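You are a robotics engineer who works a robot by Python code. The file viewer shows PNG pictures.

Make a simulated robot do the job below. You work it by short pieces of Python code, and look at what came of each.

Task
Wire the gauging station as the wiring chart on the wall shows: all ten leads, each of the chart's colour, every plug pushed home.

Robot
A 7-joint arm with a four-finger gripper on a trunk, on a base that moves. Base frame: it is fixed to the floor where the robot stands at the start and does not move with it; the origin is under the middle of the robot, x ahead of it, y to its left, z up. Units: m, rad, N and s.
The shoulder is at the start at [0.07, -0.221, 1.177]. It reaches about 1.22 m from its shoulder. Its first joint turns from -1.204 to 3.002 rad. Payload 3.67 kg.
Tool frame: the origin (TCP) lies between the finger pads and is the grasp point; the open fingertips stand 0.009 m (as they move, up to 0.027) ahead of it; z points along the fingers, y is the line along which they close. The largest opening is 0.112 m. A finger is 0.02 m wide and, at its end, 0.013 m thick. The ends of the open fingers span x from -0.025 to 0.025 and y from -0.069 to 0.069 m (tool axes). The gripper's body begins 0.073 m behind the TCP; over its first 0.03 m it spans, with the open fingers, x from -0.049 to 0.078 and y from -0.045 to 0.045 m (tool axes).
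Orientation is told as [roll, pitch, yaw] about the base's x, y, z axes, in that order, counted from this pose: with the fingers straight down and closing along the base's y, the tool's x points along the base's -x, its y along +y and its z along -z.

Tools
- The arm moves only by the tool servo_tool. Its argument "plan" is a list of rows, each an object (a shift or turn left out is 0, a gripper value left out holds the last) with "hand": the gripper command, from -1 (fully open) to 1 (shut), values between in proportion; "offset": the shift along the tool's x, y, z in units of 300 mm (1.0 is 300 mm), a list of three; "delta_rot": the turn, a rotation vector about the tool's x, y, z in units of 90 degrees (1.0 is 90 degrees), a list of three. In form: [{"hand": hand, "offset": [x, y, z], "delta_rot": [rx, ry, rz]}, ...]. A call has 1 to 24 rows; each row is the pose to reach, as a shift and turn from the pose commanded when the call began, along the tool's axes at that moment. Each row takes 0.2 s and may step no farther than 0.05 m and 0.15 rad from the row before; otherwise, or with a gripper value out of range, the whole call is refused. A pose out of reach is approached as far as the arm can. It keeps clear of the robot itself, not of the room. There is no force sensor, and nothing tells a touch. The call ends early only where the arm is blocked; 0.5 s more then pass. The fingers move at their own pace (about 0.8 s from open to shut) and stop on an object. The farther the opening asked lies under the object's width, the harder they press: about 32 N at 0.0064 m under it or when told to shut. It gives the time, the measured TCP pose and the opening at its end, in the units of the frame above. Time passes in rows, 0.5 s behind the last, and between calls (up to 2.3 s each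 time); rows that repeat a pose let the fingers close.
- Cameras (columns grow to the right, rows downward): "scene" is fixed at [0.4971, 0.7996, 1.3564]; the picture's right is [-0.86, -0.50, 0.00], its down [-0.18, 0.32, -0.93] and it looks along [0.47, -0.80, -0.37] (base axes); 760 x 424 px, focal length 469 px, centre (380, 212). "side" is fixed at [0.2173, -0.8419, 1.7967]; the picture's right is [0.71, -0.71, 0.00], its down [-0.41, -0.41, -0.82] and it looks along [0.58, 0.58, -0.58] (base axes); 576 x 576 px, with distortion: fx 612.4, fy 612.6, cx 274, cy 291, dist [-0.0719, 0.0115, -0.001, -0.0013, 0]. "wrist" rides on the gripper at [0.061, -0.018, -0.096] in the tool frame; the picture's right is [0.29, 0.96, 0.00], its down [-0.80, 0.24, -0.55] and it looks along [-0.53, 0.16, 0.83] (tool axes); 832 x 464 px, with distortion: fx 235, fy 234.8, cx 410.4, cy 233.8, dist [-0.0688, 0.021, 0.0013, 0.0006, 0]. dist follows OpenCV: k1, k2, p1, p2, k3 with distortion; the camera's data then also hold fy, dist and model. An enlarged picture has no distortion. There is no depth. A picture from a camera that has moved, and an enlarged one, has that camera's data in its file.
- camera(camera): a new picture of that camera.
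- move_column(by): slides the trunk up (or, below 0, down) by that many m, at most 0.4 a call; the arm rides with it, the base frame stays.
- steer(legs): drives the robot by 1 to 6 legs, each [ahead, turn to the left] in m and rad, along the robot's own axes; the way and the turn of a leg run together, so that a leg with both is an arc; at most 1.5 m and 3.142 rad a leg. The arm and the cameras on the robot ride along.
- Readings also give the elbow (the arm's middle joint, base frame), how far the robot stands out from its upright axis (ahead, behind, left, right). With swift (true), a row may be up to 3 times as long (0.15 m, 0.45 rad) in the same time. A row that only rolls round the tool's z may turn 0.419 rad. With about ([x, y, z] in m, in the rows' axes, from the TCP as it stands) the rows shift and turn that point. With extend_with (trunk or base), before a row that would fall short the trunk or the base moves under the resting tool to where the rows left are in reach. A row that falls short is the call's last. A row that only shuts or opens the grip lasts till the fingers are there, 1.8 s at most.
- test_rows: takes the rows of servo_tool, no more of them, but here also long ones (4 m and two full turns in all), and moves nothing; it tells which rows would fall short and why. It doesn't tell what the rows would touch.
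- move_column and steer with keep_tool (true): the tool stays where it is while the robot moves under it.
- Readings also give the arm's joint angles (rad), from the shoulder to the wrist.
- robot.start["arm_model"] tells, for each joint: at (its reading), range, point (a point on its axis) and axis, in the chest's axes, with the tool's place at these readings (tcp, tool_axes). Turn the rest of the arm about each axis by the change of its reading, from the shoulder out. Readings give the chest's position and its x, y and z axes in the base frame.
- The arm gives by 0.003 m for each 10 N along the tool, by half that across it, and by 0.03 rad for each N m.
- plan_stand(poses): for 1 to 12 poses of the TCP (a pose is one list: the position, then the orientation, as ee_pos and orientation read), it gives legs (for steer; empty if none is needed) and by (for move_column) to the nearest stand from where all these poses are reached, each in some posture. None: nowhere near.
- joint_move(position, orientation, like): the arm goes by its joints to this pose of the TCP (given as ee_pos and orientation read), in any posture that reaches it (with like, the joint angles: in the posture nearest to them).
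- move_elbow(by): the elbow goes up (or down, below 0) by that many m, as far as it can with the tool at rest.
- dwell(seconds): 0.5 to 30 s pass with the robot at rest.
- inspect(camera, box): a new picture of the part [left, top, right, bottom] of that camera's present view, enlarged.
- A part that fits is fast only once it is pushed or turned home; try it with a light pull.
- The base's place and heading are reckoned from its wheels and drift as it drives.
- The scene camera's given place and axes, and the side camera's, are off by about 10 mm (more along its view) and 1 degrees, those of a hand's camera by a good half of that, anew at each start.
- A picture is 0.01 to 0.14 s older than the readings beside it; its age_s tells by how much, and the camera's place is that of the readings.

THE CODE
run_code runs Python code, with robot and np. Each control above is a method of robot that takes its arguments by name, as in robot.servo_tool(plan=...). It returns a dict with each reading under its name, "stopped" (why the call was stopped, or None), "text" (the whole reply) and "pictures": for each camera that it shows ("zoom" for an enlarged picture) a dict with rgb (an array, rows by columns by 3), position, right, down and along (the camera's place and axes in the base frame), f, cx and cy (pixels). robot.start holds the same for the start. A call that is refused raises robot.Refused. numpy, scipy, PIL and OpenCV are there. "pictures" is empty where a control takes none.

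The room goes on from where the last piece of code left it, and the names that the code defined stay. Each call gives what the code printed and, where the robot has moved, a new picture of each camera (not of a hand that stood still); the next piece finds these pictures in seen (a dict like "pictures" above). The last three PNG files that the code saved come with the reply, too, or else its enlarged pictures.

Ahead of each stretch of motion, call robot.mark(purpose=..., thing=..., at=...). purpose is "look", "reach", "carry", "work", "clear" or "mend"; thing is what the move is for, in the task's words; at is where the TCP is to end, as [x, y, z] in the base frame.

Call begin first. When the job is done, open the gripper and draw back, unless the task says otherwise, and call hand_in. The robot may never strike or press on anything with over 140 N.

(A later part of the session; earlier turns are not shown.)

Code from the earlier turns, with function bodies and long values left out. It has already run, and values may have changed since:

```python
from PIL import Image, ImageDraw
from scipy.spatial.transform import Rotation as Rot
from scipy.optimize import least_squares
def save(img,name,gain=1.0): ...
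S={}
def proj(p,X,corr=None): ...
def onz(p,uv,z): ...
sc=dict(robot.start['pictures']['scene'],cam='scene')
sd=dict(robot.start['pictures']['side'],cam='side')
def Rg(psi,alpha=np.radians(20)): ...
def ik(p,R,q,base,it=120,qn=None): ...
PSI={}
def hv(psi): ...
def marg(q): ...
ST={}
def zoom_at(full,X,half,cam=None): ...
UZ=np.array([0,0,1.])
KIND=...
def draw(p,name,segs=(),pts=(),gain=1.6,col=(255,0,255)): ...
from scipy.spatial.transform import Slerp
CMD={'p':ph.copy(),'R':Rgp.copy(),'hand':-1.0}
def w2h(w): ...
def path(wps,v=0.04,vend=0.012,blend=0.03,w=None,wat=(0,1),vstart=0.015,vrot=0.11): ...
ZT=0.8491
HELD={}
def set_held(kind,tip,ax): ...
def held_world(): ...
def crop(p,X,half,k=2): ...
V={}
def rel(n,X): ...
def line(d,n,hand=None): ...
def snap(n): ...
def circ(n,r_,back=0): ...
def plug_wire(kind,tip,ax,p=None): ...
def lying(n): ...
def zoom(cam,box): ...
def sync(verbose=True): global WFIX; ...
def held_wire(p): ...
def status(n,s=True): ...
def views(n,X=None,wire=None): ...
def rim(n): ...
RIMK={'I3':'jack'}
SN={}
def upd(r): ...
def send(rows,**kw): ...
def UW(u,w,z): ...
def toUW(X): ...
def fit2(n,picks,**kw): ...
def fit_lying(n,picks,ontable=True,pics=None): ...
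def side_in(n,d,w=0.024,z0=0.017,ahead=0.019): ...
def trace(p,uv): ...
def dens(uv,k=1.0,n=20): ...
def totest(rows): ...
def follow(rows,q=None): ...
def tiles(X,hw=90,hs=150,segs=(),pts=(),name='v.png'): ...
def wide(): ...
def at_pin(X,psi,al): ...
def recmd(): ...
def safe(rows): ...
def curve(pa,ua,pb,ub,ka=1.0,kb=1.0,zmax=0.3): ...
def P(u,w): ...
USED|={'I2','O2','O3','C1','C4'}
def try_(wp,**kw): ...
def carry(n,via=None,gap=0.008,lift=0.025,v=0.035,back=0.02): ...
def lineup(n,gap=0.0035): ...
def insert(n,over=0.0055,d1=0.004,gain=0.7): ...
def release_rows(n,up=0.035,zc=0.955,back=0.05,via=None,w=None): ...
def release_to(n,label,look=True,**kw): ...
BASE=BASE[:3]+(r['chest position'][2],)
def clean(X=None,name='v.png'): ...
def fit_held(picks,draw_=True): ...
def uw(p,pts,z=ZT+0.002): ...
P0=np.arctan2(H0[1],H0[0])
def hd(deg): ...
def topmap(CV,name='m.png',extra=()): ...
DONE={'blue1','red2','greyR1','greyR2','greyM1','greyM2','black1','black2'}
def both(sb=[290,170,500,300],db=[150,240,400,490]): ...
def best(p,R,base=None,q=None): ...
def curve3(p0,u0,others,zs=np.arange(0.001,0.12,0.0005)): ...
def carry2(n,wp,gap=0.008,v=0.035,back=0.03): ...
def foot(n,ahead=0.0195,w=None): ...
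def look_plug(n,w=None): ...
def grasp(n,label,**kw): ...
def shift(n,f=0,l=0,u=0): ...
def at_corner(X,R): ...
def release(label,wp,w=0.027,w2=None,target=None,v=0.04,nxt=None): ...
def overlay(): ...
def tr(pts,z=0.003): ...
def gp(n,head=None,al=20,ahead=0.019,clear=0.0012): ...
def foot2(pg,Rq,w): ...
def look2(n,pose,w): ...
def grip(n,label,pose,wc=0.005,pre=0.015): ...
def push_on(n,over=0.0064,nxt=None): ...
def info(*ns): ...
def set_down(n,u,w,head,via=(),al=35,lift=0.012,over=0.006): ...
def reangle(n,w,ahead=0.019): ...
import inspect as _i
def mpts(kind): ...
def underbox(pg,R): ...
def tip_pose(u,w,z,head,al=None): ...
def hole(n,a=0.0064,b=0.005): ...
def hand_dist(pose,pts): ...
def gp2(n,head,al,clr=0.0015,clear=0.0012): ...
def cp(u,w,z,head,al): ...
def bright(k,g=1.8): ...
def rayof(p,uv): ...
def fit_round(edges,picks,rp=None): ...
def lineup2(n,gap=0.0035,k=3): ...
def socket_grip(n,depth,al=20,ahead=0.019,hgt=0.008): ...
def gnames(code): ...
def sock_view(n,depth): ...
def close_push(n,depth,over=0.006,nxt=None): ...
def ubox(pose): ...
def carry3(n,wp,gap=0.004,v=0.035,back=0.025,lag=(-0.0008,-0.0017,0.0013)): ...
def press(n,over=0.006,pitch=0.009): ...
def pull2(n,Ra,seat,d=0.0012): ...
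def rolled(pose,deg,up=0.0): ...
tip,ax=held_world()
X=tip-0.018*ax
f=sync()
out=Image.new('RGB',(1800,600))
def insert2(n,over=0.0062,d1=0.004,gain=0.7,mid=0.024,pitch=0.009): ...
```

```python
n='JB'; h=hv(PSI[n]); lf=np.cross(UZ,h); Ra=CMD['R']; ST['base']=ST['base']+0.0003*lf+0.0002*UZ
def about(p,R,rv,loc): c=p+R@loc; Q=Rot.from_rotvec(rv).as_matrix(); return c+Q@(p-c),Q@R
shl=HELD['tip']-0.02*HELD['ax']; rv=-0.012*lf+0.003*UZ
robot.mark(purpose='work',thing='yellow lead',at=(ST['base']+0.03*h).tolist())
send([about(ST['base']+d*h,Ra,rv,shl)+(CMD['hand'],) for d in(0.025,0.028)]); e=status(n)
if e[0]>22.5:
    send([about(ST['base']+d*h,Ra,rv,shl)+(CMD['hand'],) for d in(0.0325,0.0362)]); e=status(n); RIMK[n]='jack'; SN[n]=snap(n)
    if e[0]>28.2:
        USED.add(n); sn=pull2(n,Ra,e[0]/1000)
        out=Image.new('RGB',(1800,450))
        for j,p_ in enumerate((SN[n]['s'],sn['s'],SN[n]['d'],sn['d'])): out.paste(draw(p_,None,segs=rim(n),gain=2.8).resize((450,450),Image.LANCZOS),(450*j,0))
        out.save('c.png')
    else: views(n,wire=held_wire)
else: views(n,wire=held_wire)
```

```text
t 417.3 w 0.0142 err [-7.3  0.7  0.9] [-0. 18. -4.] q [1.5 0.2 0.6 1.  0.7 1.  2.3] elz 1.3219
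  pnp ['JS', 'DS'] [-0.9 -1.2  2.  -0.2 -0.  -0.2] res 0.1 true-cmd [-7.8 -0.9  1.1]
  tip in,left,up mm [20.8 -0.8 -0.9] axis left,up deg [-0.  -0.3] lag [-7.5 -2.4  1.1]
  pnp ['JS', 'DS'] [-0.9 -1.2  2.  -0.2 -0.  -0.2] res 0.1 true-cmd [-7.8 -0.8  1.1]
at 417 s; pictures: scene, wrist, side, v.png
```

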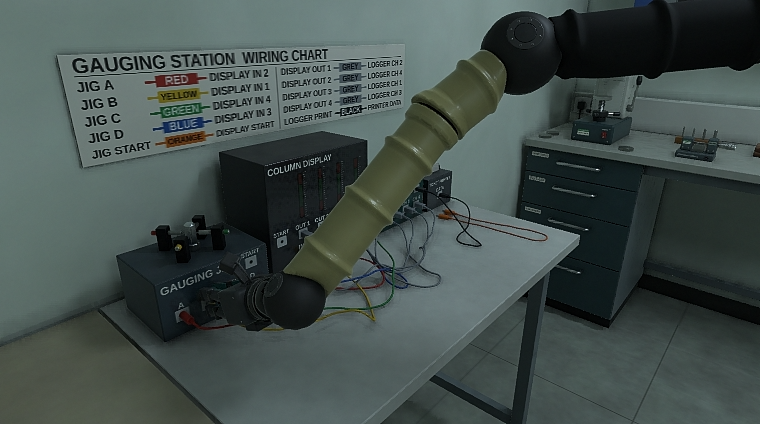

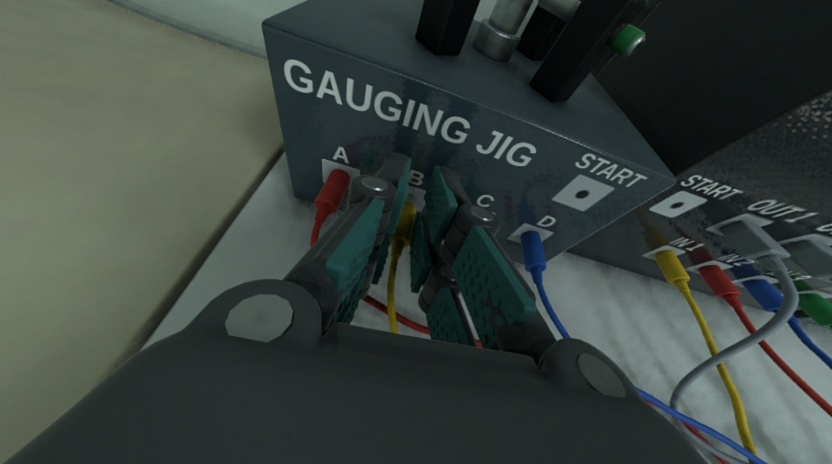

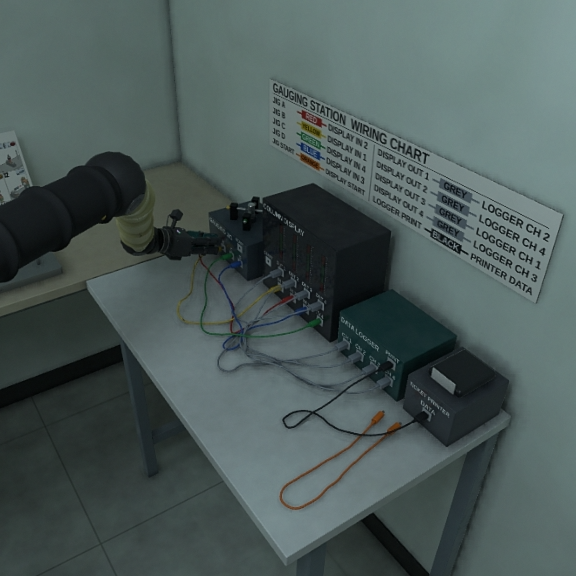

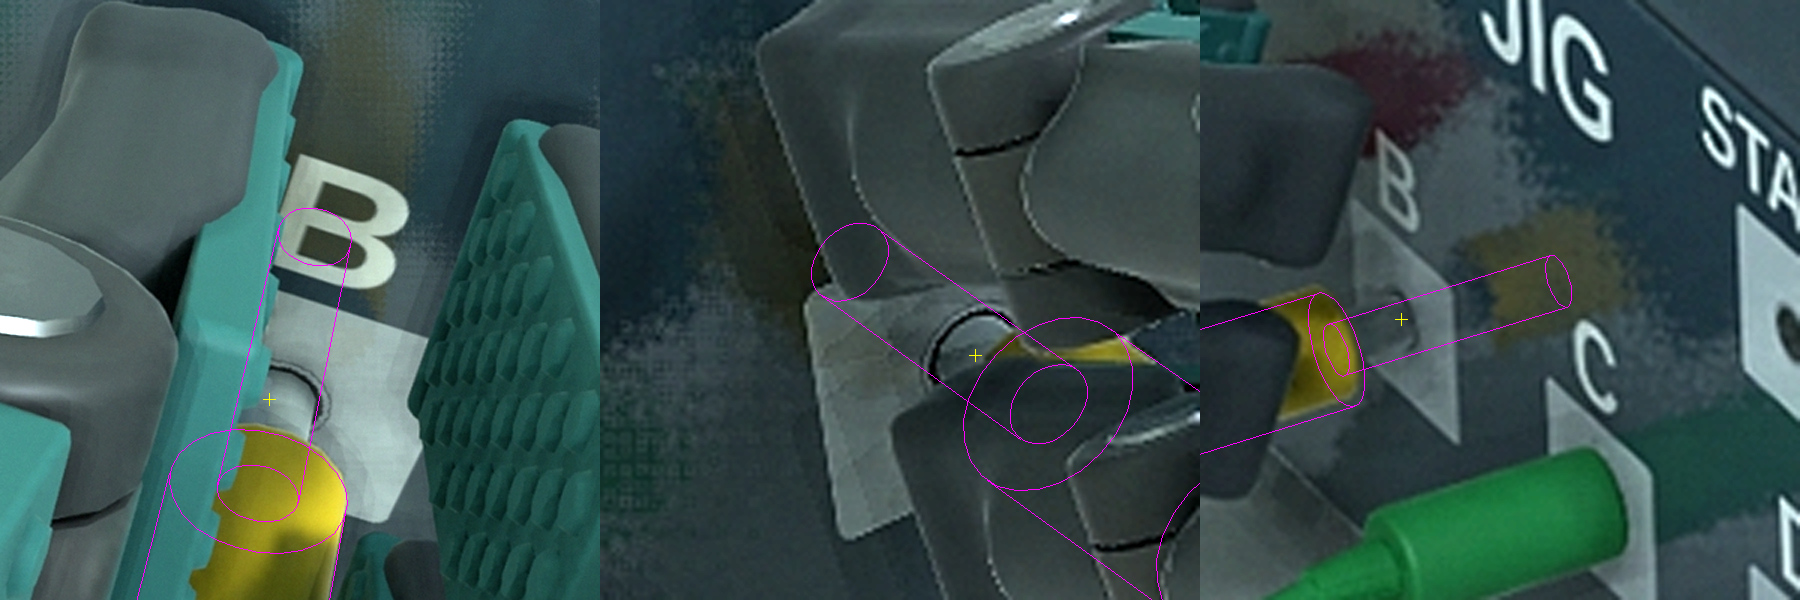

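```python
def square_up(n,depth,unload,LAG=(-0.0010,-0.0016,0.0009),Rnow=None):
    h=hv(PSI[n]); lf=np.cross(UZ,h); pt,Rt=socket_grip(n,depth); pt=pt-(LAG[0]*h+LAG[1]*lf+LAG[2]*UZ)
    pa=CMD['p']-unload*h; Ra=CMD['R']; Xp=S[n]+(depth-KIND[HELD['kind']]['pin']-0.022)*h; la=Ra.T@(Xp-pa); lb=Rt.T@(Xp-pt); sl=Slerp([0,1],Rot.from_matrix([Ra,Rt]))
    rows=[(pa,Ra,CMD['hand']),(pa,Ra,w2h(0.021))]
    for f in(0.6,1):
        R=sl([f]).as_matrix()[0]; rows.append((Xp-R@(la+(lb-la)*f),R,w2h(0.021)))
    robot.mark(purpose='mend',thing=HELD['label'],at=pt.tolist()); send(safe(rows))
    sync(); print('hand off axis mm',((ST['R'].T@(Xp-ST['p']))[1]*1000).round(1)); sock_view(n,depth)
square_up('JB',0.0208,0.0062)
```

```text
t 418.7 w 0.0209 err [ 0.6 -1.   1.1] [-2. -1. -2.] q [1.5 0.2 0.6 0.9 0.7 1.1 2.3] elz 1.3153
  pnp ['JS', 'DS'] [ 0.3 -0.8  1.  -0.2 -0.1  0.2] res 0.3 true-cmd [-2.2 -1.2  1.6]
hand off axis mm -0.0
at 419 s; pictures: scene, wrist, side, v.png
```

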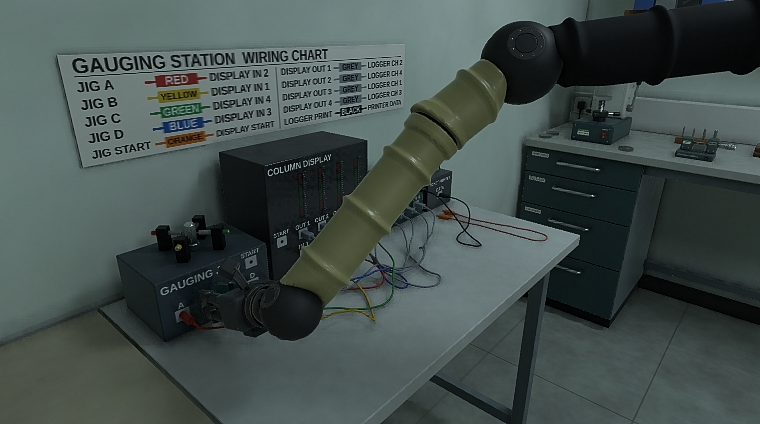

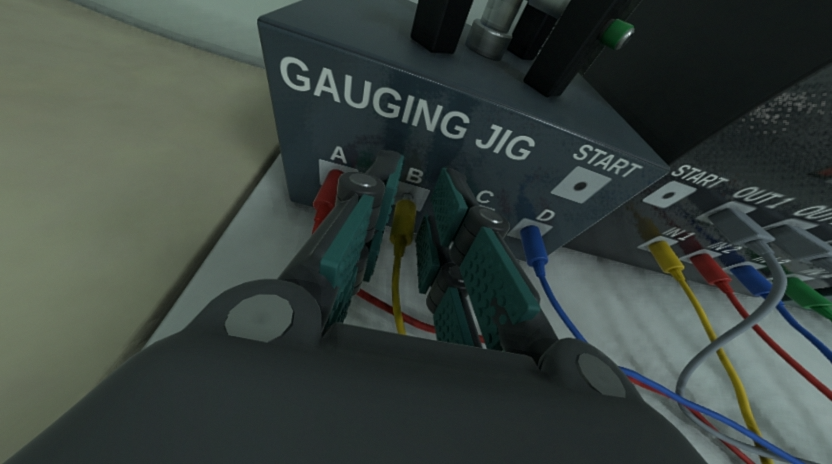

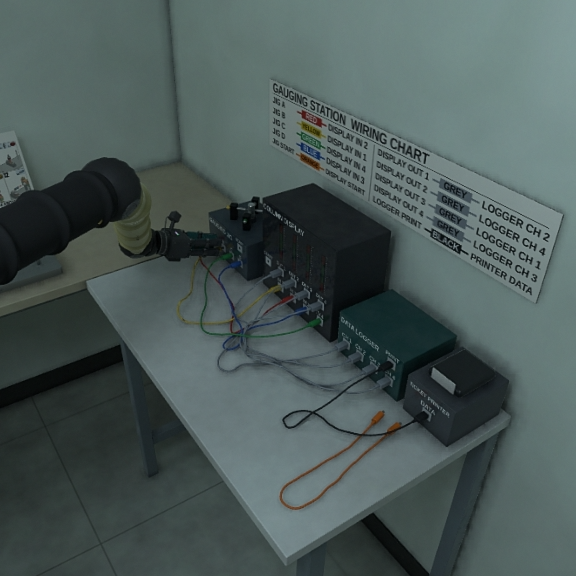

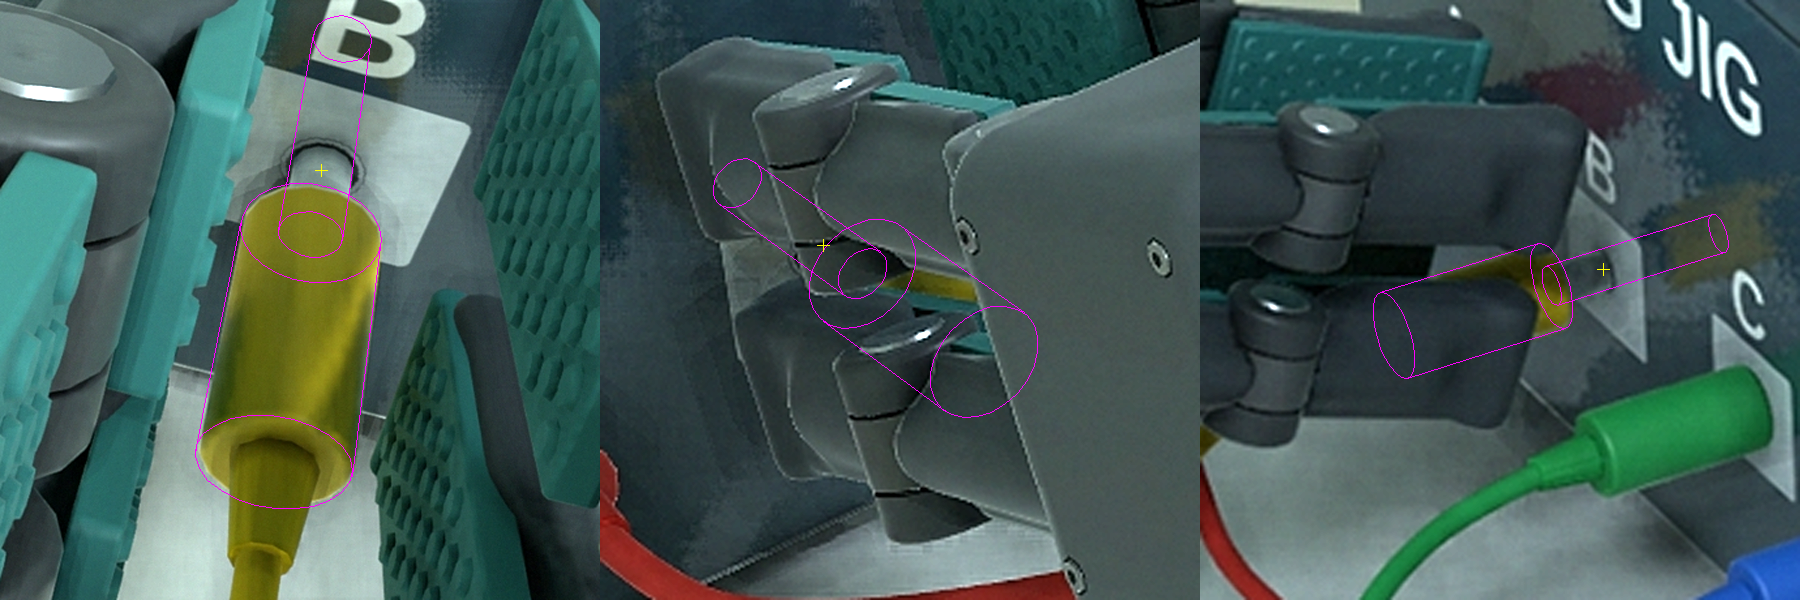

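```python
def close_press(n,depth,over=0.0062,pitch=0.005):
    h=hv(PSI[n]); lf=np.cross(UZ,h); k=KIND[HELD['kind']]; set_held(HELD['kind'],S[n]+depth*h,h); g=w2h(0.005)
    ST['base']=CMD['p']-depth*h; Ra=CMD['R']; D=k['pin']+over-depth; loc=HELD['tip']-k['pin']*HELD['ax']
    robot.mark(purpose='work',thing=HELD['label'],at=(ST['base']+k['pin']*h).tolist())
    send([(CMD['p'],Ra,g)]+[about(CMD['p']+D*f*h,Ra,-pitch*f*lf,loc)+(g,) for f in(0.35,0.7,1)]); e=status(n); RIMK[n]=HELD['kind']; SN[n]=snap(n)
    if e[0]<k['pin']*1000-1.8: views(n,wire=held_wire); raise RuntimeError('not home')
    USED.add(n); sn=pull2(n,Ra,e[0]/1000)
    out=Image.new('RGB',(1800,450))
    for j,p_ in enumerate((SN[n]['s'],sn['s'],SN[n]['d'],sn['d'])): out.paste(draw(p_,None,segs=rim(n),gain=2.8).resize((450,450),Image.LANCZOS),(450*j,0))
    out.save('c.png')
close_press('JB',0.0208,over=0.0066)
```

```text
t 420.2 w 0.0141 err [-5.1  0.8 -0. ] [-1. 14. -1.] q [1.5 0.2 0.6 0.9 0.7 1.1 2.3] elz 1.3069
  pnp ['JS', 'DS'] [-1.1 -2.2  0.5 -0.3 -0.   0.1] res 0.5 true-cmd [-6.7 -0.6  1. ]
  tip in,left,up mm [31.7 -0.4 -1.3] axis left,up deg [ 0.  -0.5] lag [-6.4 -1.9  1. ]
t 421.0 w 0.0141 err [ 0.7 -0.6 -0.4] [-0.  3.  2.] q [1.5 0.2 0.6 0.9 0.7 1.1 2.3] elz 1.308
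  pnp ['JS', 'DS'] [-1.  -1.8 -0.4  0.3  0.1 -0.1] res 0.2 true-cmd [-1.1 -2.   0.4]
  tip in,left,up mm [31.7 -0.5 -1.3] axis left,up deg [ 0.2 -0.1] lag [-0.6 -2.2  0.4]
at 421 s; pictures: scene, wrist, side, c.png
```

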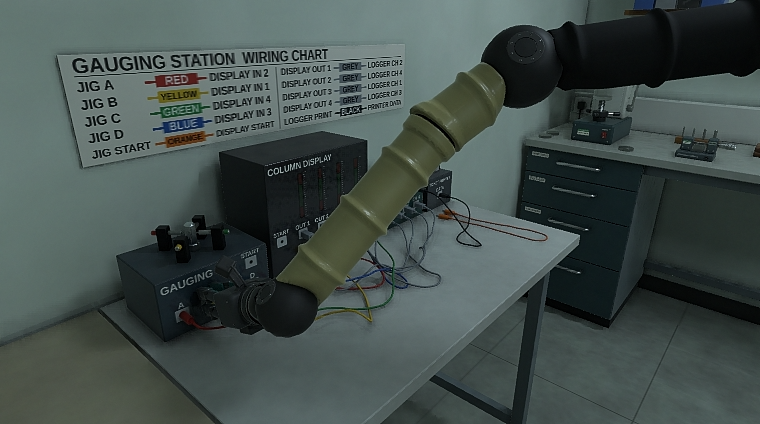

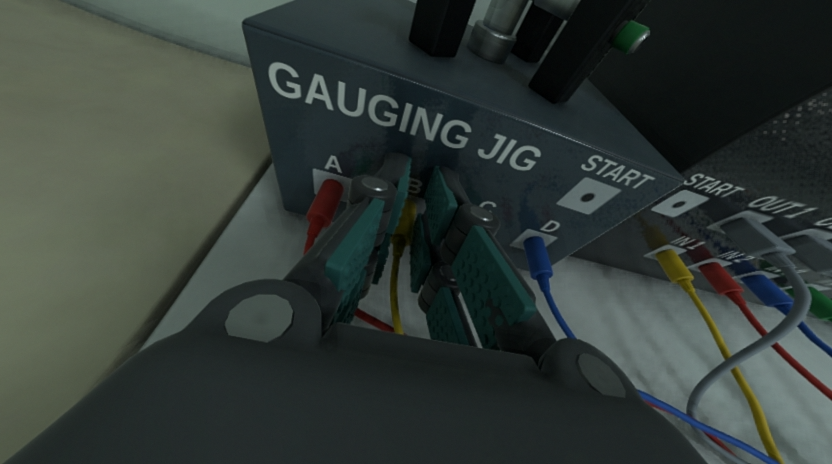

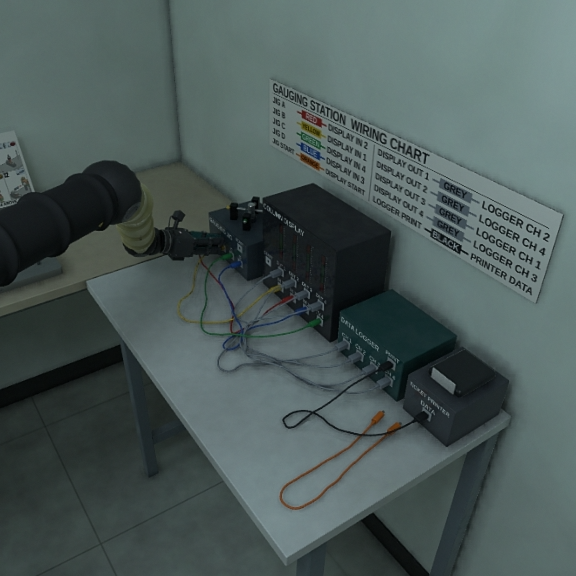

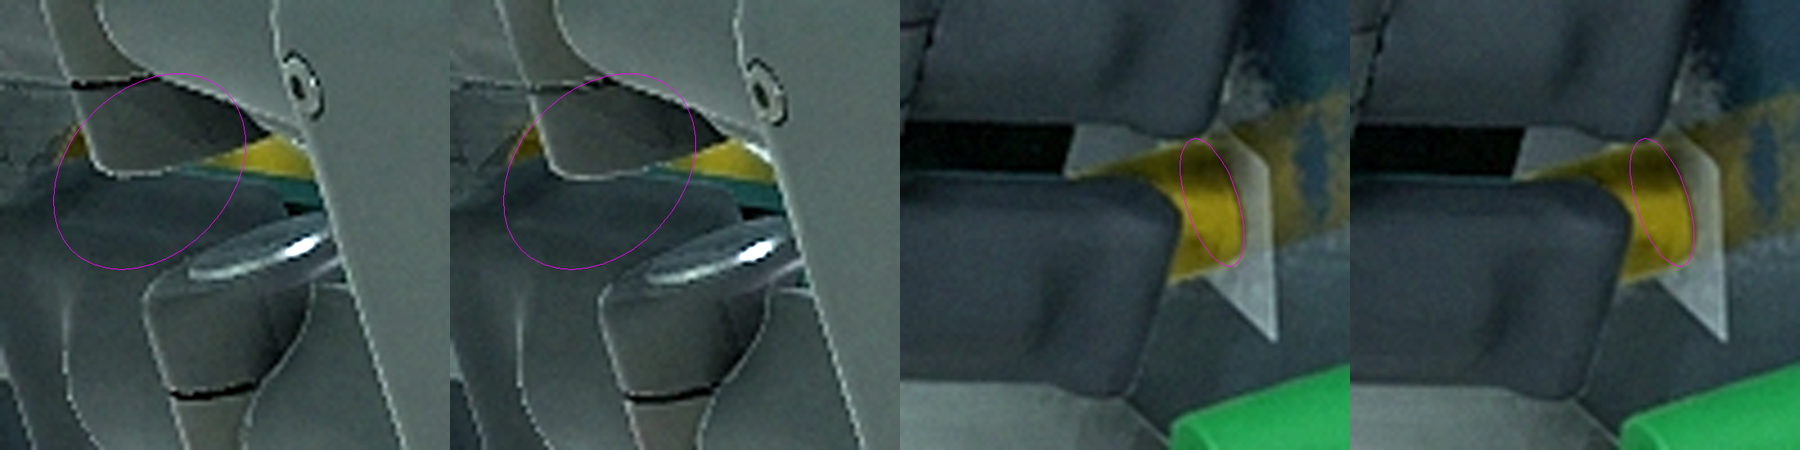

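```python
robot.mark(purpose='work',thing='yellow lead',at=CMD['p'].tolist())
send(line(-0.0014*hv(PSI['JB']),1)); status('JB'); draw(snap('JB')['d'],'c.png',segs=rim('JB'),gain=2.8)
V['S']=zoom('scene',[420,180,560,258]); save(V['S']['rgb'],'a.png',1.9)
V['D']=zoom('side',[270,345,450,525]); save(V['D']['rgb'],'b.png',1.9)
```

```text
t 421.3 w 0.0141 err [ 2.1 -0.9 -0.4] [-0.  3.  2.] q [1.5 0.2 0.6 0.9 0.7 1.1 2.3] elz 1.308
  pnp ['JS', 'DS'] [-1.  -1.8 -0.4  0.3  0.1 -0.1] res 0.2 true-cmd [ 0.3 -2.3  0.4]
  tip in,left,up mm [31.7 -0.5 -1.3] axis left,up deg [ 0.2 -0.1] lag [ 0.8 -2.2  0.4]
at 421 s; pictures: scene, wrist, side, c.png, a.png, b.png
```

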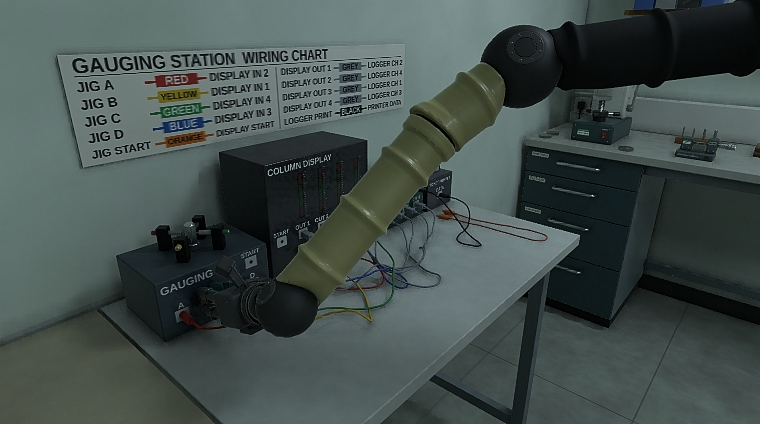

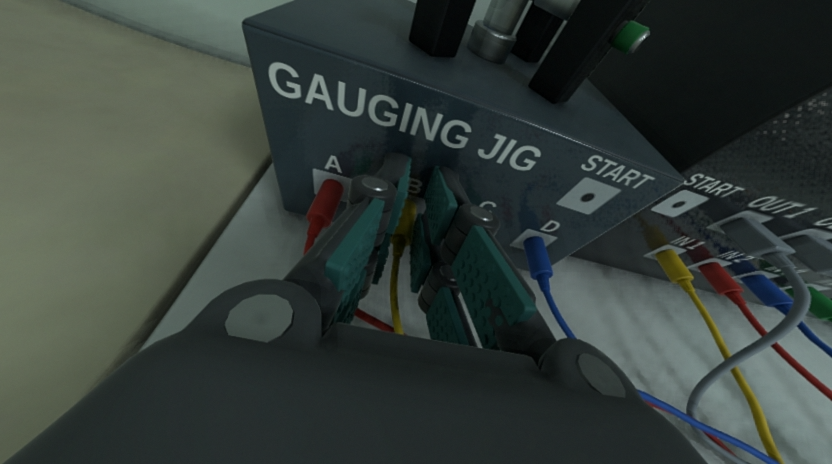

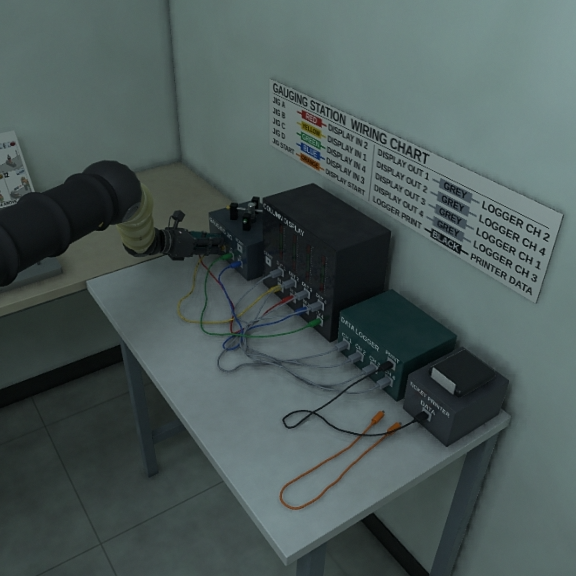

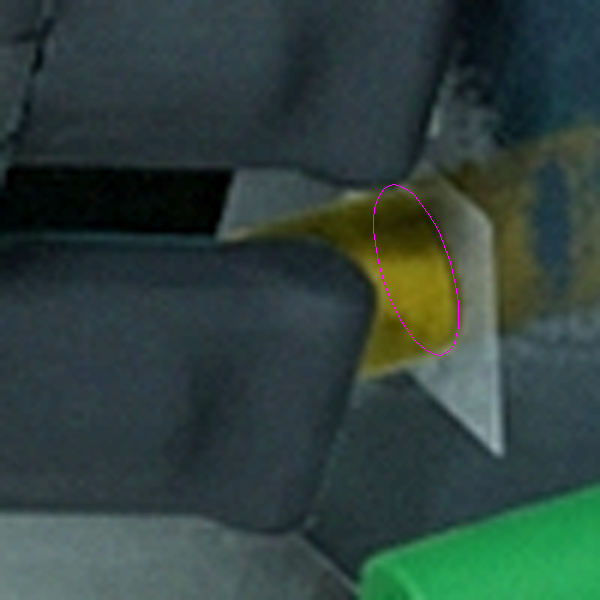

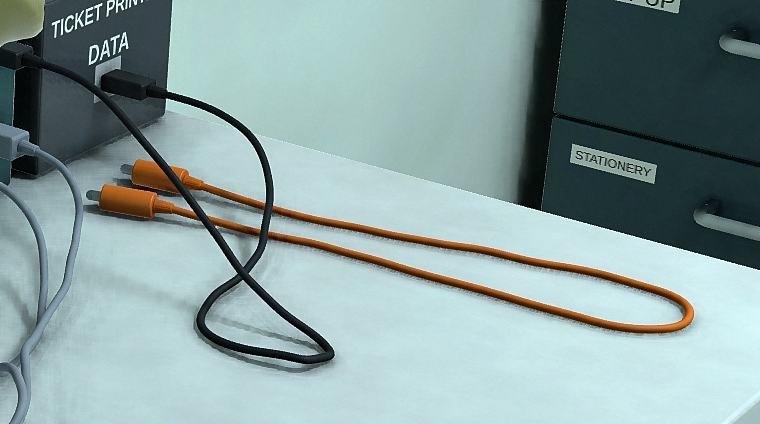

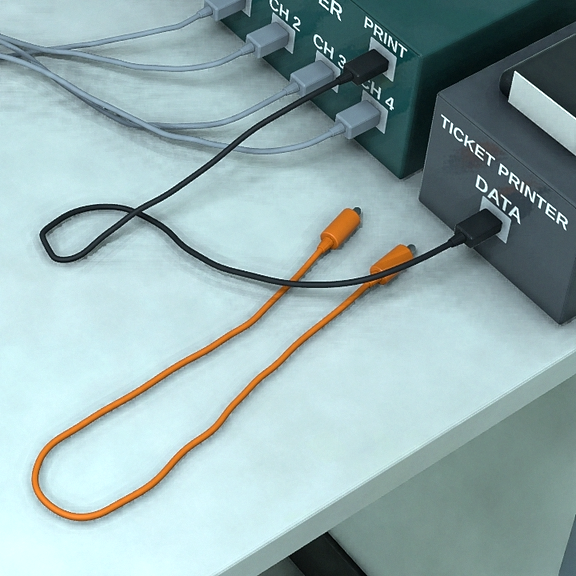

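```python
DONE.add('yellow2') if isinstance(DONE,set) else DONE.append('yellow2')
bk1=curve3(V['S'],[(168,95),(205,106),(240,128),(260,155),(268,190),(266,225),(258,255),(240,277),(215,295),(201,320)],[(V['D'],[(450,244),(410,264),(370,278),(325,284),(285,283),(245,274),(205,259),(175,237),(140,214),(110,207),(75,212),(48,228)])]); print(bk1.round(0))
bk2=curve3(V['S'],[(42,64),(80,82),(115,108),(150,150),(185,192),(220,240),(250,280),(290,317),(325,345)],[(V['D'],[(338,82),(295,104),(250,131),(210,165),(170,192),(135,214),(105,237),(80,256),(58,260),(45,245)])]); print(bk2.round(0))
gr=curve3(V['S'],[(38,152),(62,167),(78,195),(78,235),(68,280),(50,312)],[(V['D'],[(332,134),(295,146),(255,151),(210,146),(170,136),(140,122)])]); print(gr.round(0))
print(toUW(S['PD']),S['PD'][2]-ZT,S['LP'][2]-ZT,S['C4'][2]-ZT,S['DS'][2]-ZT,S['JS'][2]-ZT)
t,ax=lying('orange1'); X=t-0.022*ax
V['s']=crop(zoom_at(sc,X,64),X,100,3); V['d']=crop(zoom_at(sd,X,48),X,100,3)
out=Image.new('RGB',(1200,600))
for i,k in enumerate('sd'): out.paste(draw(V[k],None,segs=plug_wire('orange',t,ax,V[k]),gain=2),(600*i,0))
out.save('c.png')
```

```text
[[-257.   41.   43.    1.]
 [-255.   66.   43.    0.]
 [-248.   93.   39.    1.]
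 [-235.  113.   32.    1.]
 [-215.  131.   24.    1.]
 [-191.  145.   16.    1.]
 [-134.  174.   26.    0.]
 [-113.  177.   22.    0.]
 [-128.  155.    1.    1.]
 [ -95.  168.    2.    0.]]
[[-141.   37.   90.    1.]
 [-139.   63.   87.    0.]
 [-135.   87.   80.    1.]
 [-130.  112.   65.    0.]
 [-126.  136.   50.    1.]
 [-119.  161.   34.    1.]
 [-113.  182.   22.    1.]
 [-111.  206.   10.    0.]
 [-106.  228.    5.    0.]]
[[-142.   37.   42.    1.]
 [-137.   56.   40.    1.]
 [-123.   76.   34.    1.]
 [ -98.   93.   24.    1.]
 [ -65.  111.   16.    0.]
 [ -38.  120.   12.    1.]]
[-0.258   0.0025  0.8918] 0.04271603829634252 0.09061373789543326 0.04277272494990081 0.09062757115009146 0.09068664039136287
at 421 s; pictures: c.png
```

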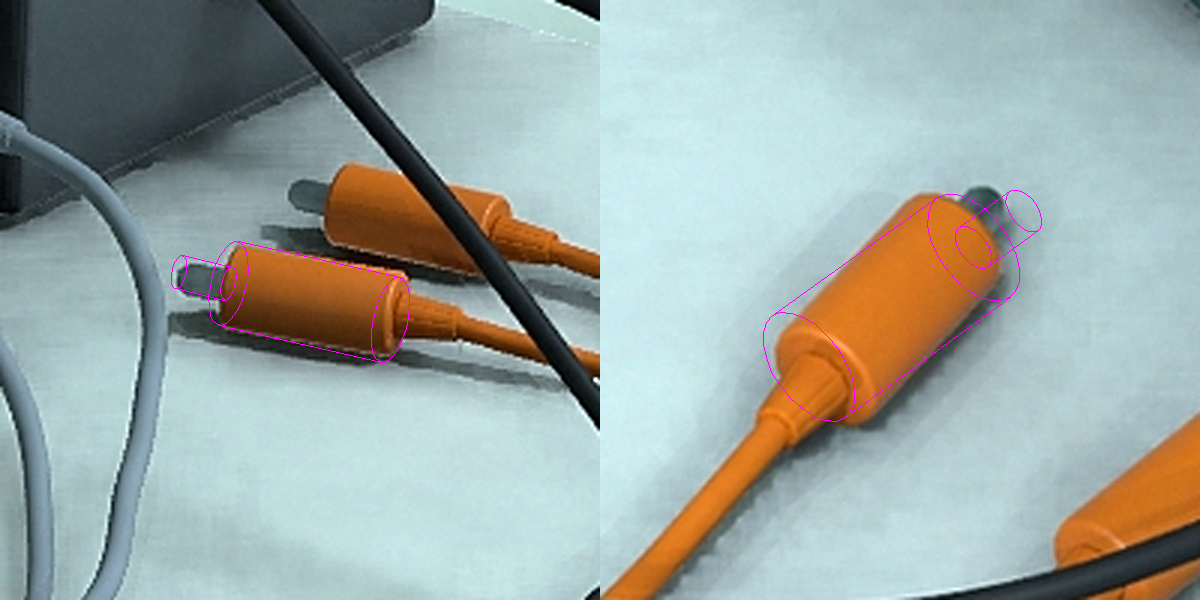

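```python
ed=[('s','b',260,249),('s','b',380,270),('s','b',250,328),('s','b',370,353),('s','p',205,264),('s','p',205,296),('d','b',800,314),('d','b',900,213),('d','b',890,388),('d','b',990,284),('d','p',963,198),('d','p',1002,224)]
pk=[('s','t',177,277),('s','s',233,287),('s','r',394,316),('s','e',458,324),('d','t',989,199),('d','s',960,236),('d','r',822,375),('d','e',778,424)]
def _res(x):
    t=x[:3]; a=np.array([np.cos(x[4])*np.cos(x[3]),np.cos(x[4])*np.sin(x[3]),np.sin(x[4])]); Lp,Lb,Le,rb,rp=x[5:]; r=[]
    for c,m,u,v in ed:
        o,d=rayof(V[c],(u%600,v)); n_=np.cross(d,a); n_/=np.linalg.norm(n_); r.append((abs((t-o)@n_)-(rp if m=='p' else rb))/0.0003)
    for c,m,u,v in pk:
        X=t-{'t':0.0003,'s':Lp,'r':Lp+Lb,'e':Lp+Lb+Le}[m]*a; p=V[c]; r+=list((proj(p,X)-(u%600,v))/(p['f']/np.linalg.norm(X-p['position']))/0.0006)
    return np.array(r)
t,ax=lying('orange1'); s=least_squares(_res,np.r_[t,hd(17),0,0.009,0.029,0.01,0.0065,0.00275],x_scale=[.001]*3+[.02]*2+[.001]*5,loss='soft_l1')
print(toUW(s.x[:3]),s.x[2]-ZT,np.degrees(s.x[3]-P0),np.degrees(s.x[4]),(s.x[5:]*1000).round(2),s.fun.round(1))
V['w']=zoom_at(sync(),S['JS'],50); draw(V['w'],'b.png',segs=[circ('JS',0.00275),circ('JS',0.0035)],gain=1.8);
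```

```text
[-0.1805  0.0426  0.8573] 0.008244762323468602 15.495081580041456 0.3304686324214028 [ 8.85 27.85 10.16  6.52  2.59] [ 0.1  0.3 -0.6  1.  -0.  -0.2  0.1 -0.1 -0.2 -0.3 -0.1  0.3  0.9 -0.4 -0.7 -0.6  0.3 -0.4 -0.5  0.4  1.2 -0.3 -1.   0.5  0.2 -0.2 -0.7  0.1]
  pnp ['JS', 'DS'] [-1.  -1.8 -0.4  0.3  0.1 -0.1] res 0.2 true-cmd [ 0.3 -2.4  0.4]
at 421 s; pictures: b.png
```

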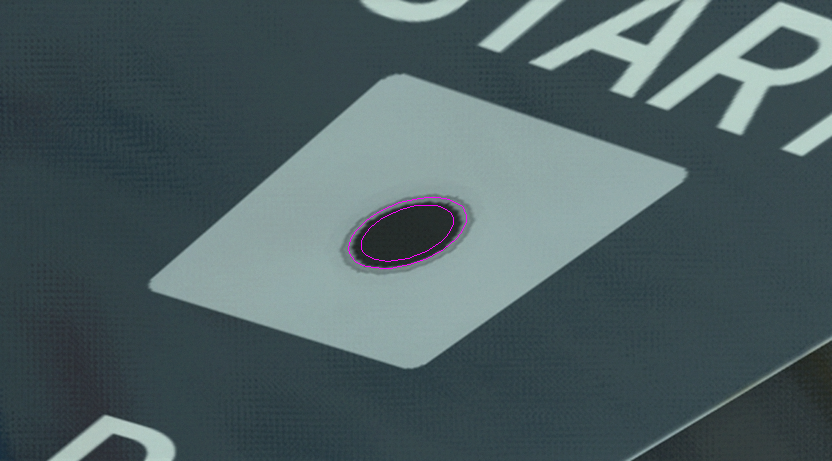

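```python
KIND['orange']={'pin':0.009,'body':0.028,'h':0.0065,'w':0.013}
exec(_i.getsource(plug_wire).replace("k['pin']+k['body'],0.007)","k['pin']+k['body'],k['w']/2)"))
exec(_i.getsource(rim).replace("circ(n,0.007)","circ(n,k['w']/2)"))
exec(_i.getsource(fit_round).replace("0.0069","KIND[kind]['w']/2-0.0001"))
fit_lying('orange1',pk); info('orange1')
fit_lying('orange2',[('s','t',290,195),('s','s',338,204),('s','r',495,233),('s','e',555,249),('D','t',412,248),('D','r',379,272)]); info('orange2')
oc=np.array([toUW(onz(V['D'],a,ZT+0.003))[:2] for a in [(322,248),(295,278),(250,322),(200,352),(150,385),(100,414),(55,440),(35,478),(50,507),(85,517),(125,500),(160,478),(205,438),(240,395),(280,360),(330,317),(368,285)]]); print('cable length',np.linalg.norm(np.diff(oc,axis=0),axis=1).sum().round(3),oc[[0,8,-1]].round(3))
pose=gp('orange1',None,20,ahead=0.0186); pg,Rq=pose; t,ax=lying('orange1')
draw(V['D'],'b.png',segs=plug_wire('orange',t,ax,V['D'])+plug_wire('orange',*lying('orange2'),V['D'])+foot2(pg,Rq,0.023)+ubox(pose),gain=1.9)
wp=[cp(0.46,0.125,0.13,2,21),cp(0.15,0.125,0.16,8,22),cp(-0.16,0.085,0.15,15,21),(pg+0.09*UZ,Rq),(pg+0.035*UZ,Rq)]
hh=CMD['R'][:,2]*[1,1,0]; hh/=np.linalg.norm(hh)
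rows=try_([(CMD['p']-0.035*hh+0.018*UZ,CMD['R'])]+wp,v=0.045,vend=0.01,blend=0.02)
qg=follow(rows+[(pg,Rq,0)])[0]; print(qg); keep=dict(CMD); CMD.update(p=pg,R=Rq)
for al in(20,40):
    hi=[cp(-0.19,0.07,0.2,15,20),cp(-0.2,0.05,0.45,10,(20+al)/2),cp(-0.2,0.05,0.67,5,al),cp(-0.1,0.22,0.68,5,al),cp(0.2,0.26,0.68,10,al),cp(0.56,0.24,0.66,30,al),cp(0.5,0.27,0.45,40,al),cp(0.36,0.30,0.2,20,20),cp(0.33,0.1,0.1,0,20)]
    r2=path(hi,v=0.045); q=qg.copy(); print(al)
    for i,(p_,R_,_) in enumerate(r2):
        q,e,el=ik(p_,R_,q,BASE)
        if i%4==0: print('  ',toUW(p_).round(2),q.round(2),round(e,4),el.round(2))
CMD.update(keep)
```

```text
orange1 tip [ 1.0009 -0.3687  0.8569] uw [-0.1802  0.0425] yaw,pitch [ 5.7 -0. ] max res 1.9 zc 0.0078
orange1 [-0.1802  0.0425] [-0.1932  0.0874] 16.0
orange2 tip [ 1.0004 -0.4133  0.8563] uw [-0.2241  0.0348] yaw,pitch [-1.5 -2. ] max res 3.3 zc 0.008
orange2 [-0.2241  0.0348] [-0.2314  0.081 ] 9.0
cable length 0.56 [[-0.19   0.083]
 [-0.253  0.342]
 [-0.23   0.079]]
26 (array([ 2.6 ,  1.45, -0.48,  1.73, -0.71,  0.83,  2.69]), array([0.21, 0.  , 1.32]), np.float64(0.0)) every row is in reach
[ 2.59  1.58 -0.4   1.67 -0.75  0.77  2.6 ]
20
   [-0.19  0.08  0.9 ] [ 2.57  1.52 -0.41  1.69 -0.73  0.8   2.64] 0.0 [ 0.53 -0.55  1.37]
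   [-0.19  0.09  1.05] [ 2.72  1.11 -0.71  1.9  -0.6   0.9   2.9 ] 0.0 [ 0.57 -0.47  1.56]
   [-0.2   0.07  1.23] [ 2.96  0.81 -0.85  2.01 -0.5   0.74  2.99] 0.004 [ 0.51 -0.42  1.71]
   [-0.2   0.07  1.4 ] [ 2.96  0.56 -0.87  2.   -0.4   0.47  2.99] 0.1067 [ 0.47 -0.33  1.8 ]
   [-0.18  0.09  1.55] [ 2.96  0.34 -0.84  2.   -0.24  0.24  2.99] 0.167 [ 0.42 -0.24  1.85]
   [-0.09  0.24  1.56] [ 2.96  0.04 -0.76  2.33 -0.08  0.31  2.99] 0.1973 [ 0.35 -0.11  1.89]
   [0.09 0.26 1.56] [ 2.96 -0.15 -0.47  2.29  0.32  0.31  2.99] 0.1176 [ 0.29 -0.02  1.88]
   [0.27 0.27 1.56] [ 2.96 -0.3  -0.28  2.12  0.56  0.24  2.99] 0.0209 [0.25 0.05 1.87]
   [0.45 0.26 1.55] [ 2.81 -0.34 -0.19  1.86  0.61  0.18  2.99] 0.0 [0.29 0.11 1.84]
   [0.53 0.26 1.47] [ 2.68 -0.22 -0.04  1.81  0.47  0.34  2.99] 0.0 [0.37 0.1  1.82]
   [0.47 0.29 1.3 ] [ 2.51 -0.02  0.06  2.02  0.26  0.75  2.99] 0.0 [0.49 0.06 1.78]
   [0.39 0.31 1.14] [2.26 0.02 0.09 2.11 0.42 1.12 2.99] 0.0 [0.58 0.09 1.69]
   [0.34 0.23 1.04] [2.04 0.09 0.06 1.92 0.56 1.17 2.99] 0.0 [0.64 0.09 1.59]
   [0.33 0.14 0.99] [ 1.92  0.06 -0.03  1.67  0.73  1.02  2.98] 0.0 [0.66 0.11 1.53]
40
   [-0.19  0.08  0.9 ] [ 2.57  1.52 -0.41  1.69 -0.73  0.8   2.64] 0.0 [ 0.53 -0.55  1.37]
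   [-0.19  0.09  1.05] [ 2.72  1.11 -0.71  1.9  -0.6   0.9   2.9 ] 0.0 [ 0.57 -0.47  1.56]
   [-0.2   0.07  1.22] [ 2.96  0.79 -0.84  1.99 -0.47  0.6   2.99] 0.0076 [ 0.51 -0.41  1.72]
   [-0.2   0.06  1.4 ] [ 2.96  0.54 -0.83  1.91 -0.32  0.14  2.99] 0.0978 [ 0.47 -0.32  1.8 ]
   [-0.19  0.08  1.56] [ 2.9   0.15 -1.    1.76  0.94 -0.41  2.12] 0.0 [ 0.4  -0.15  1.87]
   [-0.09  0.22  1.57] [ 2.96 -0.18 -0.99  2.09  1.15 -0.43  2.04] 0.0001 [ 0.28 -0.02  1.89]
   [0.09 0.25 1.57] [ 2.93 -0.36 -0.76  2.09  1.06 -0.39  2.37] 0.0 [0.24 0.07 1.86]
   [0.26 0.26 1.56] [ 2.91 -0.39 -0.48  1.95  0.69 -0.33  2.89] 0.0001 [0.24 0.1  1.85]
   [0.44 0.25 1.55] [ 2.76 -0.39 -0.37  1.69  0.65 -0.38  2.99] 0.0092 [0.3  0.14 1.82]
   [0.54 0.25 1.48] [ 2.65 -0.34 -0.22  1.6   0.6  -0.27  2.96] 0.0 [0.35 0.15 1.8 ]
   [0.49 0.28 1.32] [ 2.57 -0.07  0.01  1.88  0.38  0.21  2.9 ] 0.0 [0.46 0.07 1.8 ]
   [0.4  0.3  1.16] [2.33 0.01 0.08 2.09 0.45 0.91 2.95] 0.0 [0.55 0.08 1.72]
   [0.35 0.25 1.05] [2.06 0.1  0.09 1.97 0.53 1.2  2.97] 0.0 [0.64 0.08 1.6 ]
   [0.33 0.15 1.  ] [1.94 0.09 0.   1.71 0.69 1.06 2.96] 0.0 [0.66 0.1  1.54]
at 421 s; pictures: scene, wrist, side, b.png
```

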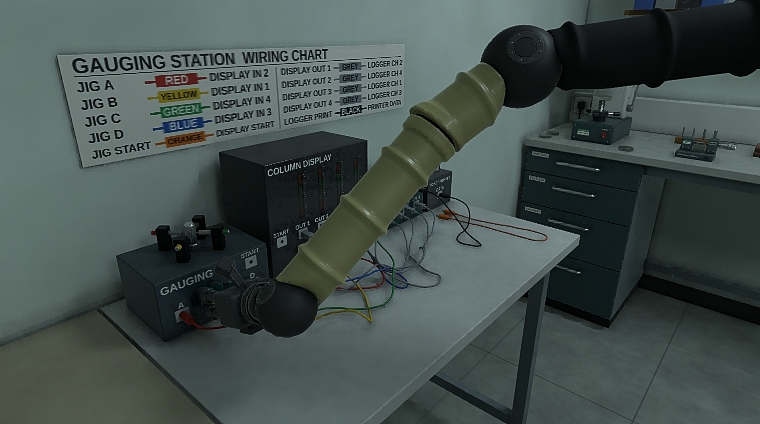

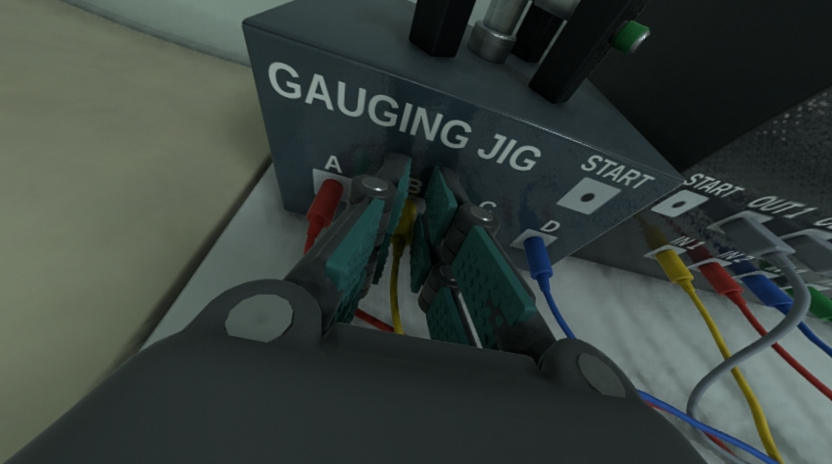

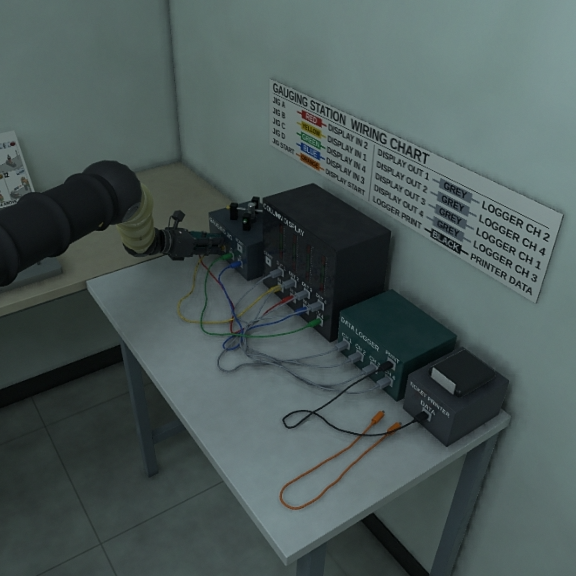

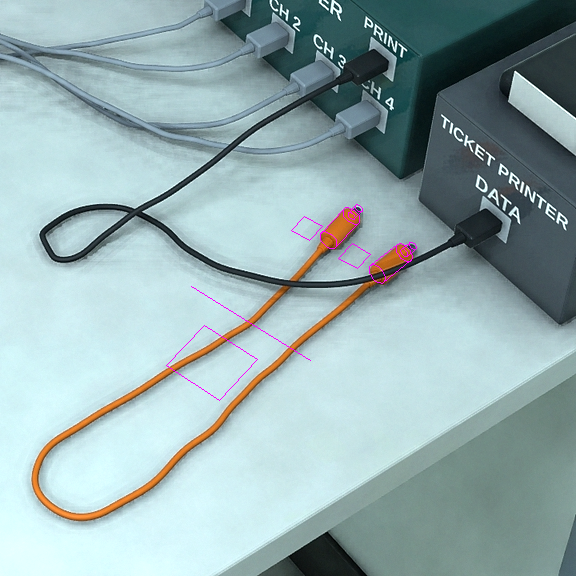

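```python
def cpr(u,w,z,head,al,roll=0):
    R=Rg(hd(head),np.radians(al)); R=R@Rot.from_rotvec([0,0,np.radians(roll)]).as_matrix(); return at_corner(UW(u,w,ZT+z),R)
def run_ik(wps,q,v=0.045):
    keep=dict(CMD); CMD.update(p=wps[0][0],R=wps[0][1]); r2=path(wps[1:],v=v); CMD.update(keep); out=[]
    for p_,R_,_ in r2:
        q,e,el=ik(p_,R_,q,BASE,it=30); out.append(np.r_[q,e,el])
    return np.array(out)
for hdg,al,roll in((15,20,-25),(15,10,-25),(30,20,-25),(30,0,-30),(45,20,-20),(0,20,-35),(15,40,-25),(30,40,-25),(-15,30,-30),(15,0,-40)):
    o_=run_ik([pose,cpr(-0.19,0.07,0.15,15,20),cpr(-0.2,0.05,0.42,(15+hdg)/2,(20+al)/2,roll*0.6),cpr(-0.2,0.05,0.67,hdg,al,roll)],qg)
    print(hdg,al,roll,o_[-1,:7].round(2),'marg',round(min(marg(a[:7]) for a in o_),2),'err',o_[:,7].max().round(3),'min|j6|',np.abs(o_[:,5]).min().round(2),o_[-1,8:].round(2))
for hdg,al in((15,20),(15,45),(40,20)): print(best(*cpr(-0.2,0.05,0.67,hdg,al),q=np.array([2.0,0.8,0.3,2.0,0,0.5,1.5])))
```

```text
15 20 -25 [ 2.96  0.47 -0.88  1.93 -0.98  0.18  2.99] marg 0.01 err 0.248 min|j6| 0.18 [ 0.45 -0.3   1.82]
15 10 -25 [ 2.96  0.39 -0.94  1.96 -0.84  0.56  2.99] marg 0.01 err 0.133 min|j6| 0.56 [ 0.43 -0.26  1.84]
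30 20 -25 [ 2.96  0.36 -1.04  1.81 -1.51  0.74  2.99] marg 0.01 err 0.237 min|j6| 0.53 [ 0.42 -0.25  1.85]
30 0 -30 [ 2.96  0.45 -1.04  1.9  -1.13  0.97  2.99] marg 0.01 err 0.112 min|j6| 0.8 [ 0.45 -0.29  1.83]
45 20 -20 [ 2.85  0.35 -1.18  1.68 -1.57  1.17  2.99] marg 0.01 err 0.274 min|j6| 0.64 [ 0.46 -0.23  1.83]
0 20 -35 [ 2.96  0.21 -0.91  1.93 -0.53  0.31  2.99] marg 0.01 err 0.007 min|j6| 0.31 [ 0.39 -0.19  1.87]
15 40 -25 [ 2.9   0.23 -1.01  1.69  1.01 -0.54  1.48] marg 0.01 err 0.178 min|j6| 0.02 [ 0.41 -0.18  1.86]
30 40 -25 [ 2.93  0.3  -1.04  1.62  1.02 -0.75  1.26] marg 0.01 err 0.294 min|j6| 0.03 [ 0.42 -0.22  1.86]
-15 30 -30 [ 2.83  0.11 -0.93  1.82 -0.06 -0.01  2.9 ] marg 0.11 err 0.0 min|j6| 0.01 [ 0.41 -0.11  1.87]
15 0 -40 [ 2.93  0.3  -1.02  2.   -0.69  0.94  2.93] marg 0.04 err 0.0 min|j6| 0.8 [ 0.42 -0.22  1.86]
(-1, None)
(np.float64(0.51), array([ 2.06,  0.11, -1.8 ,  1.62,  1.83, -1.48,  1.85]))
(np.float64(0.48), array([ 2.44,  0.24, -1.46,  1.68,  1.93, -1.52,  1.23]))
at 421 s; pictures: none, as the robot has not moved
```

```python
pose=gp('orange1',None,20,ahead=0.0186); pg,Rq=pose
wp=[cp(0.46,0.125,0.13,2,21),cp(0.15,0.125,0.16,8,22),cp(-0.16,0.085,0.15,15,21),(pg+0.09*UZ,Rq),(pg+0.035*UZ,Rq)]
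release('orange lead',wp,w=0.023,target=pg,v=0.045); look2('orange1',pose,0.023)
out=Image.new('RGB',(1200,600))
for j,k in enumerate('sd'): out.paste(draw(snap('JB')[k],None,segs=rim('JB'),gain=2.4),(600*j,0))
out.save('c.png'); print(ST['joint angles'],ST['elbow'])
```

```text
t 423.0 w 0.0229 err [ 0.9  0.2 -0.9] [-0.  3.  3.] q [1.6 0.2 0.6 1.  0.7 1.2 2.3] elz 1.3421
t 428.8 w 0.0229 err [1.3 0.7 2.3] [-5.  1. -3.] q [ 2.6  1.3 -0.5  1.8 -0.6  0.9  2.7] elz 1.4367
  pnp [] [0. 0. 0. 0. 0. 0.] res None true-cmd [-0.5 -0.5  2. ]
[2.592, 1.347, -0.517, 1.815, -0.642, 0.916, 2.691] [0.5632, -0.5183, 1.4367]
at 429 s; pictures: scene, wrist, side, v.png, c.png
```

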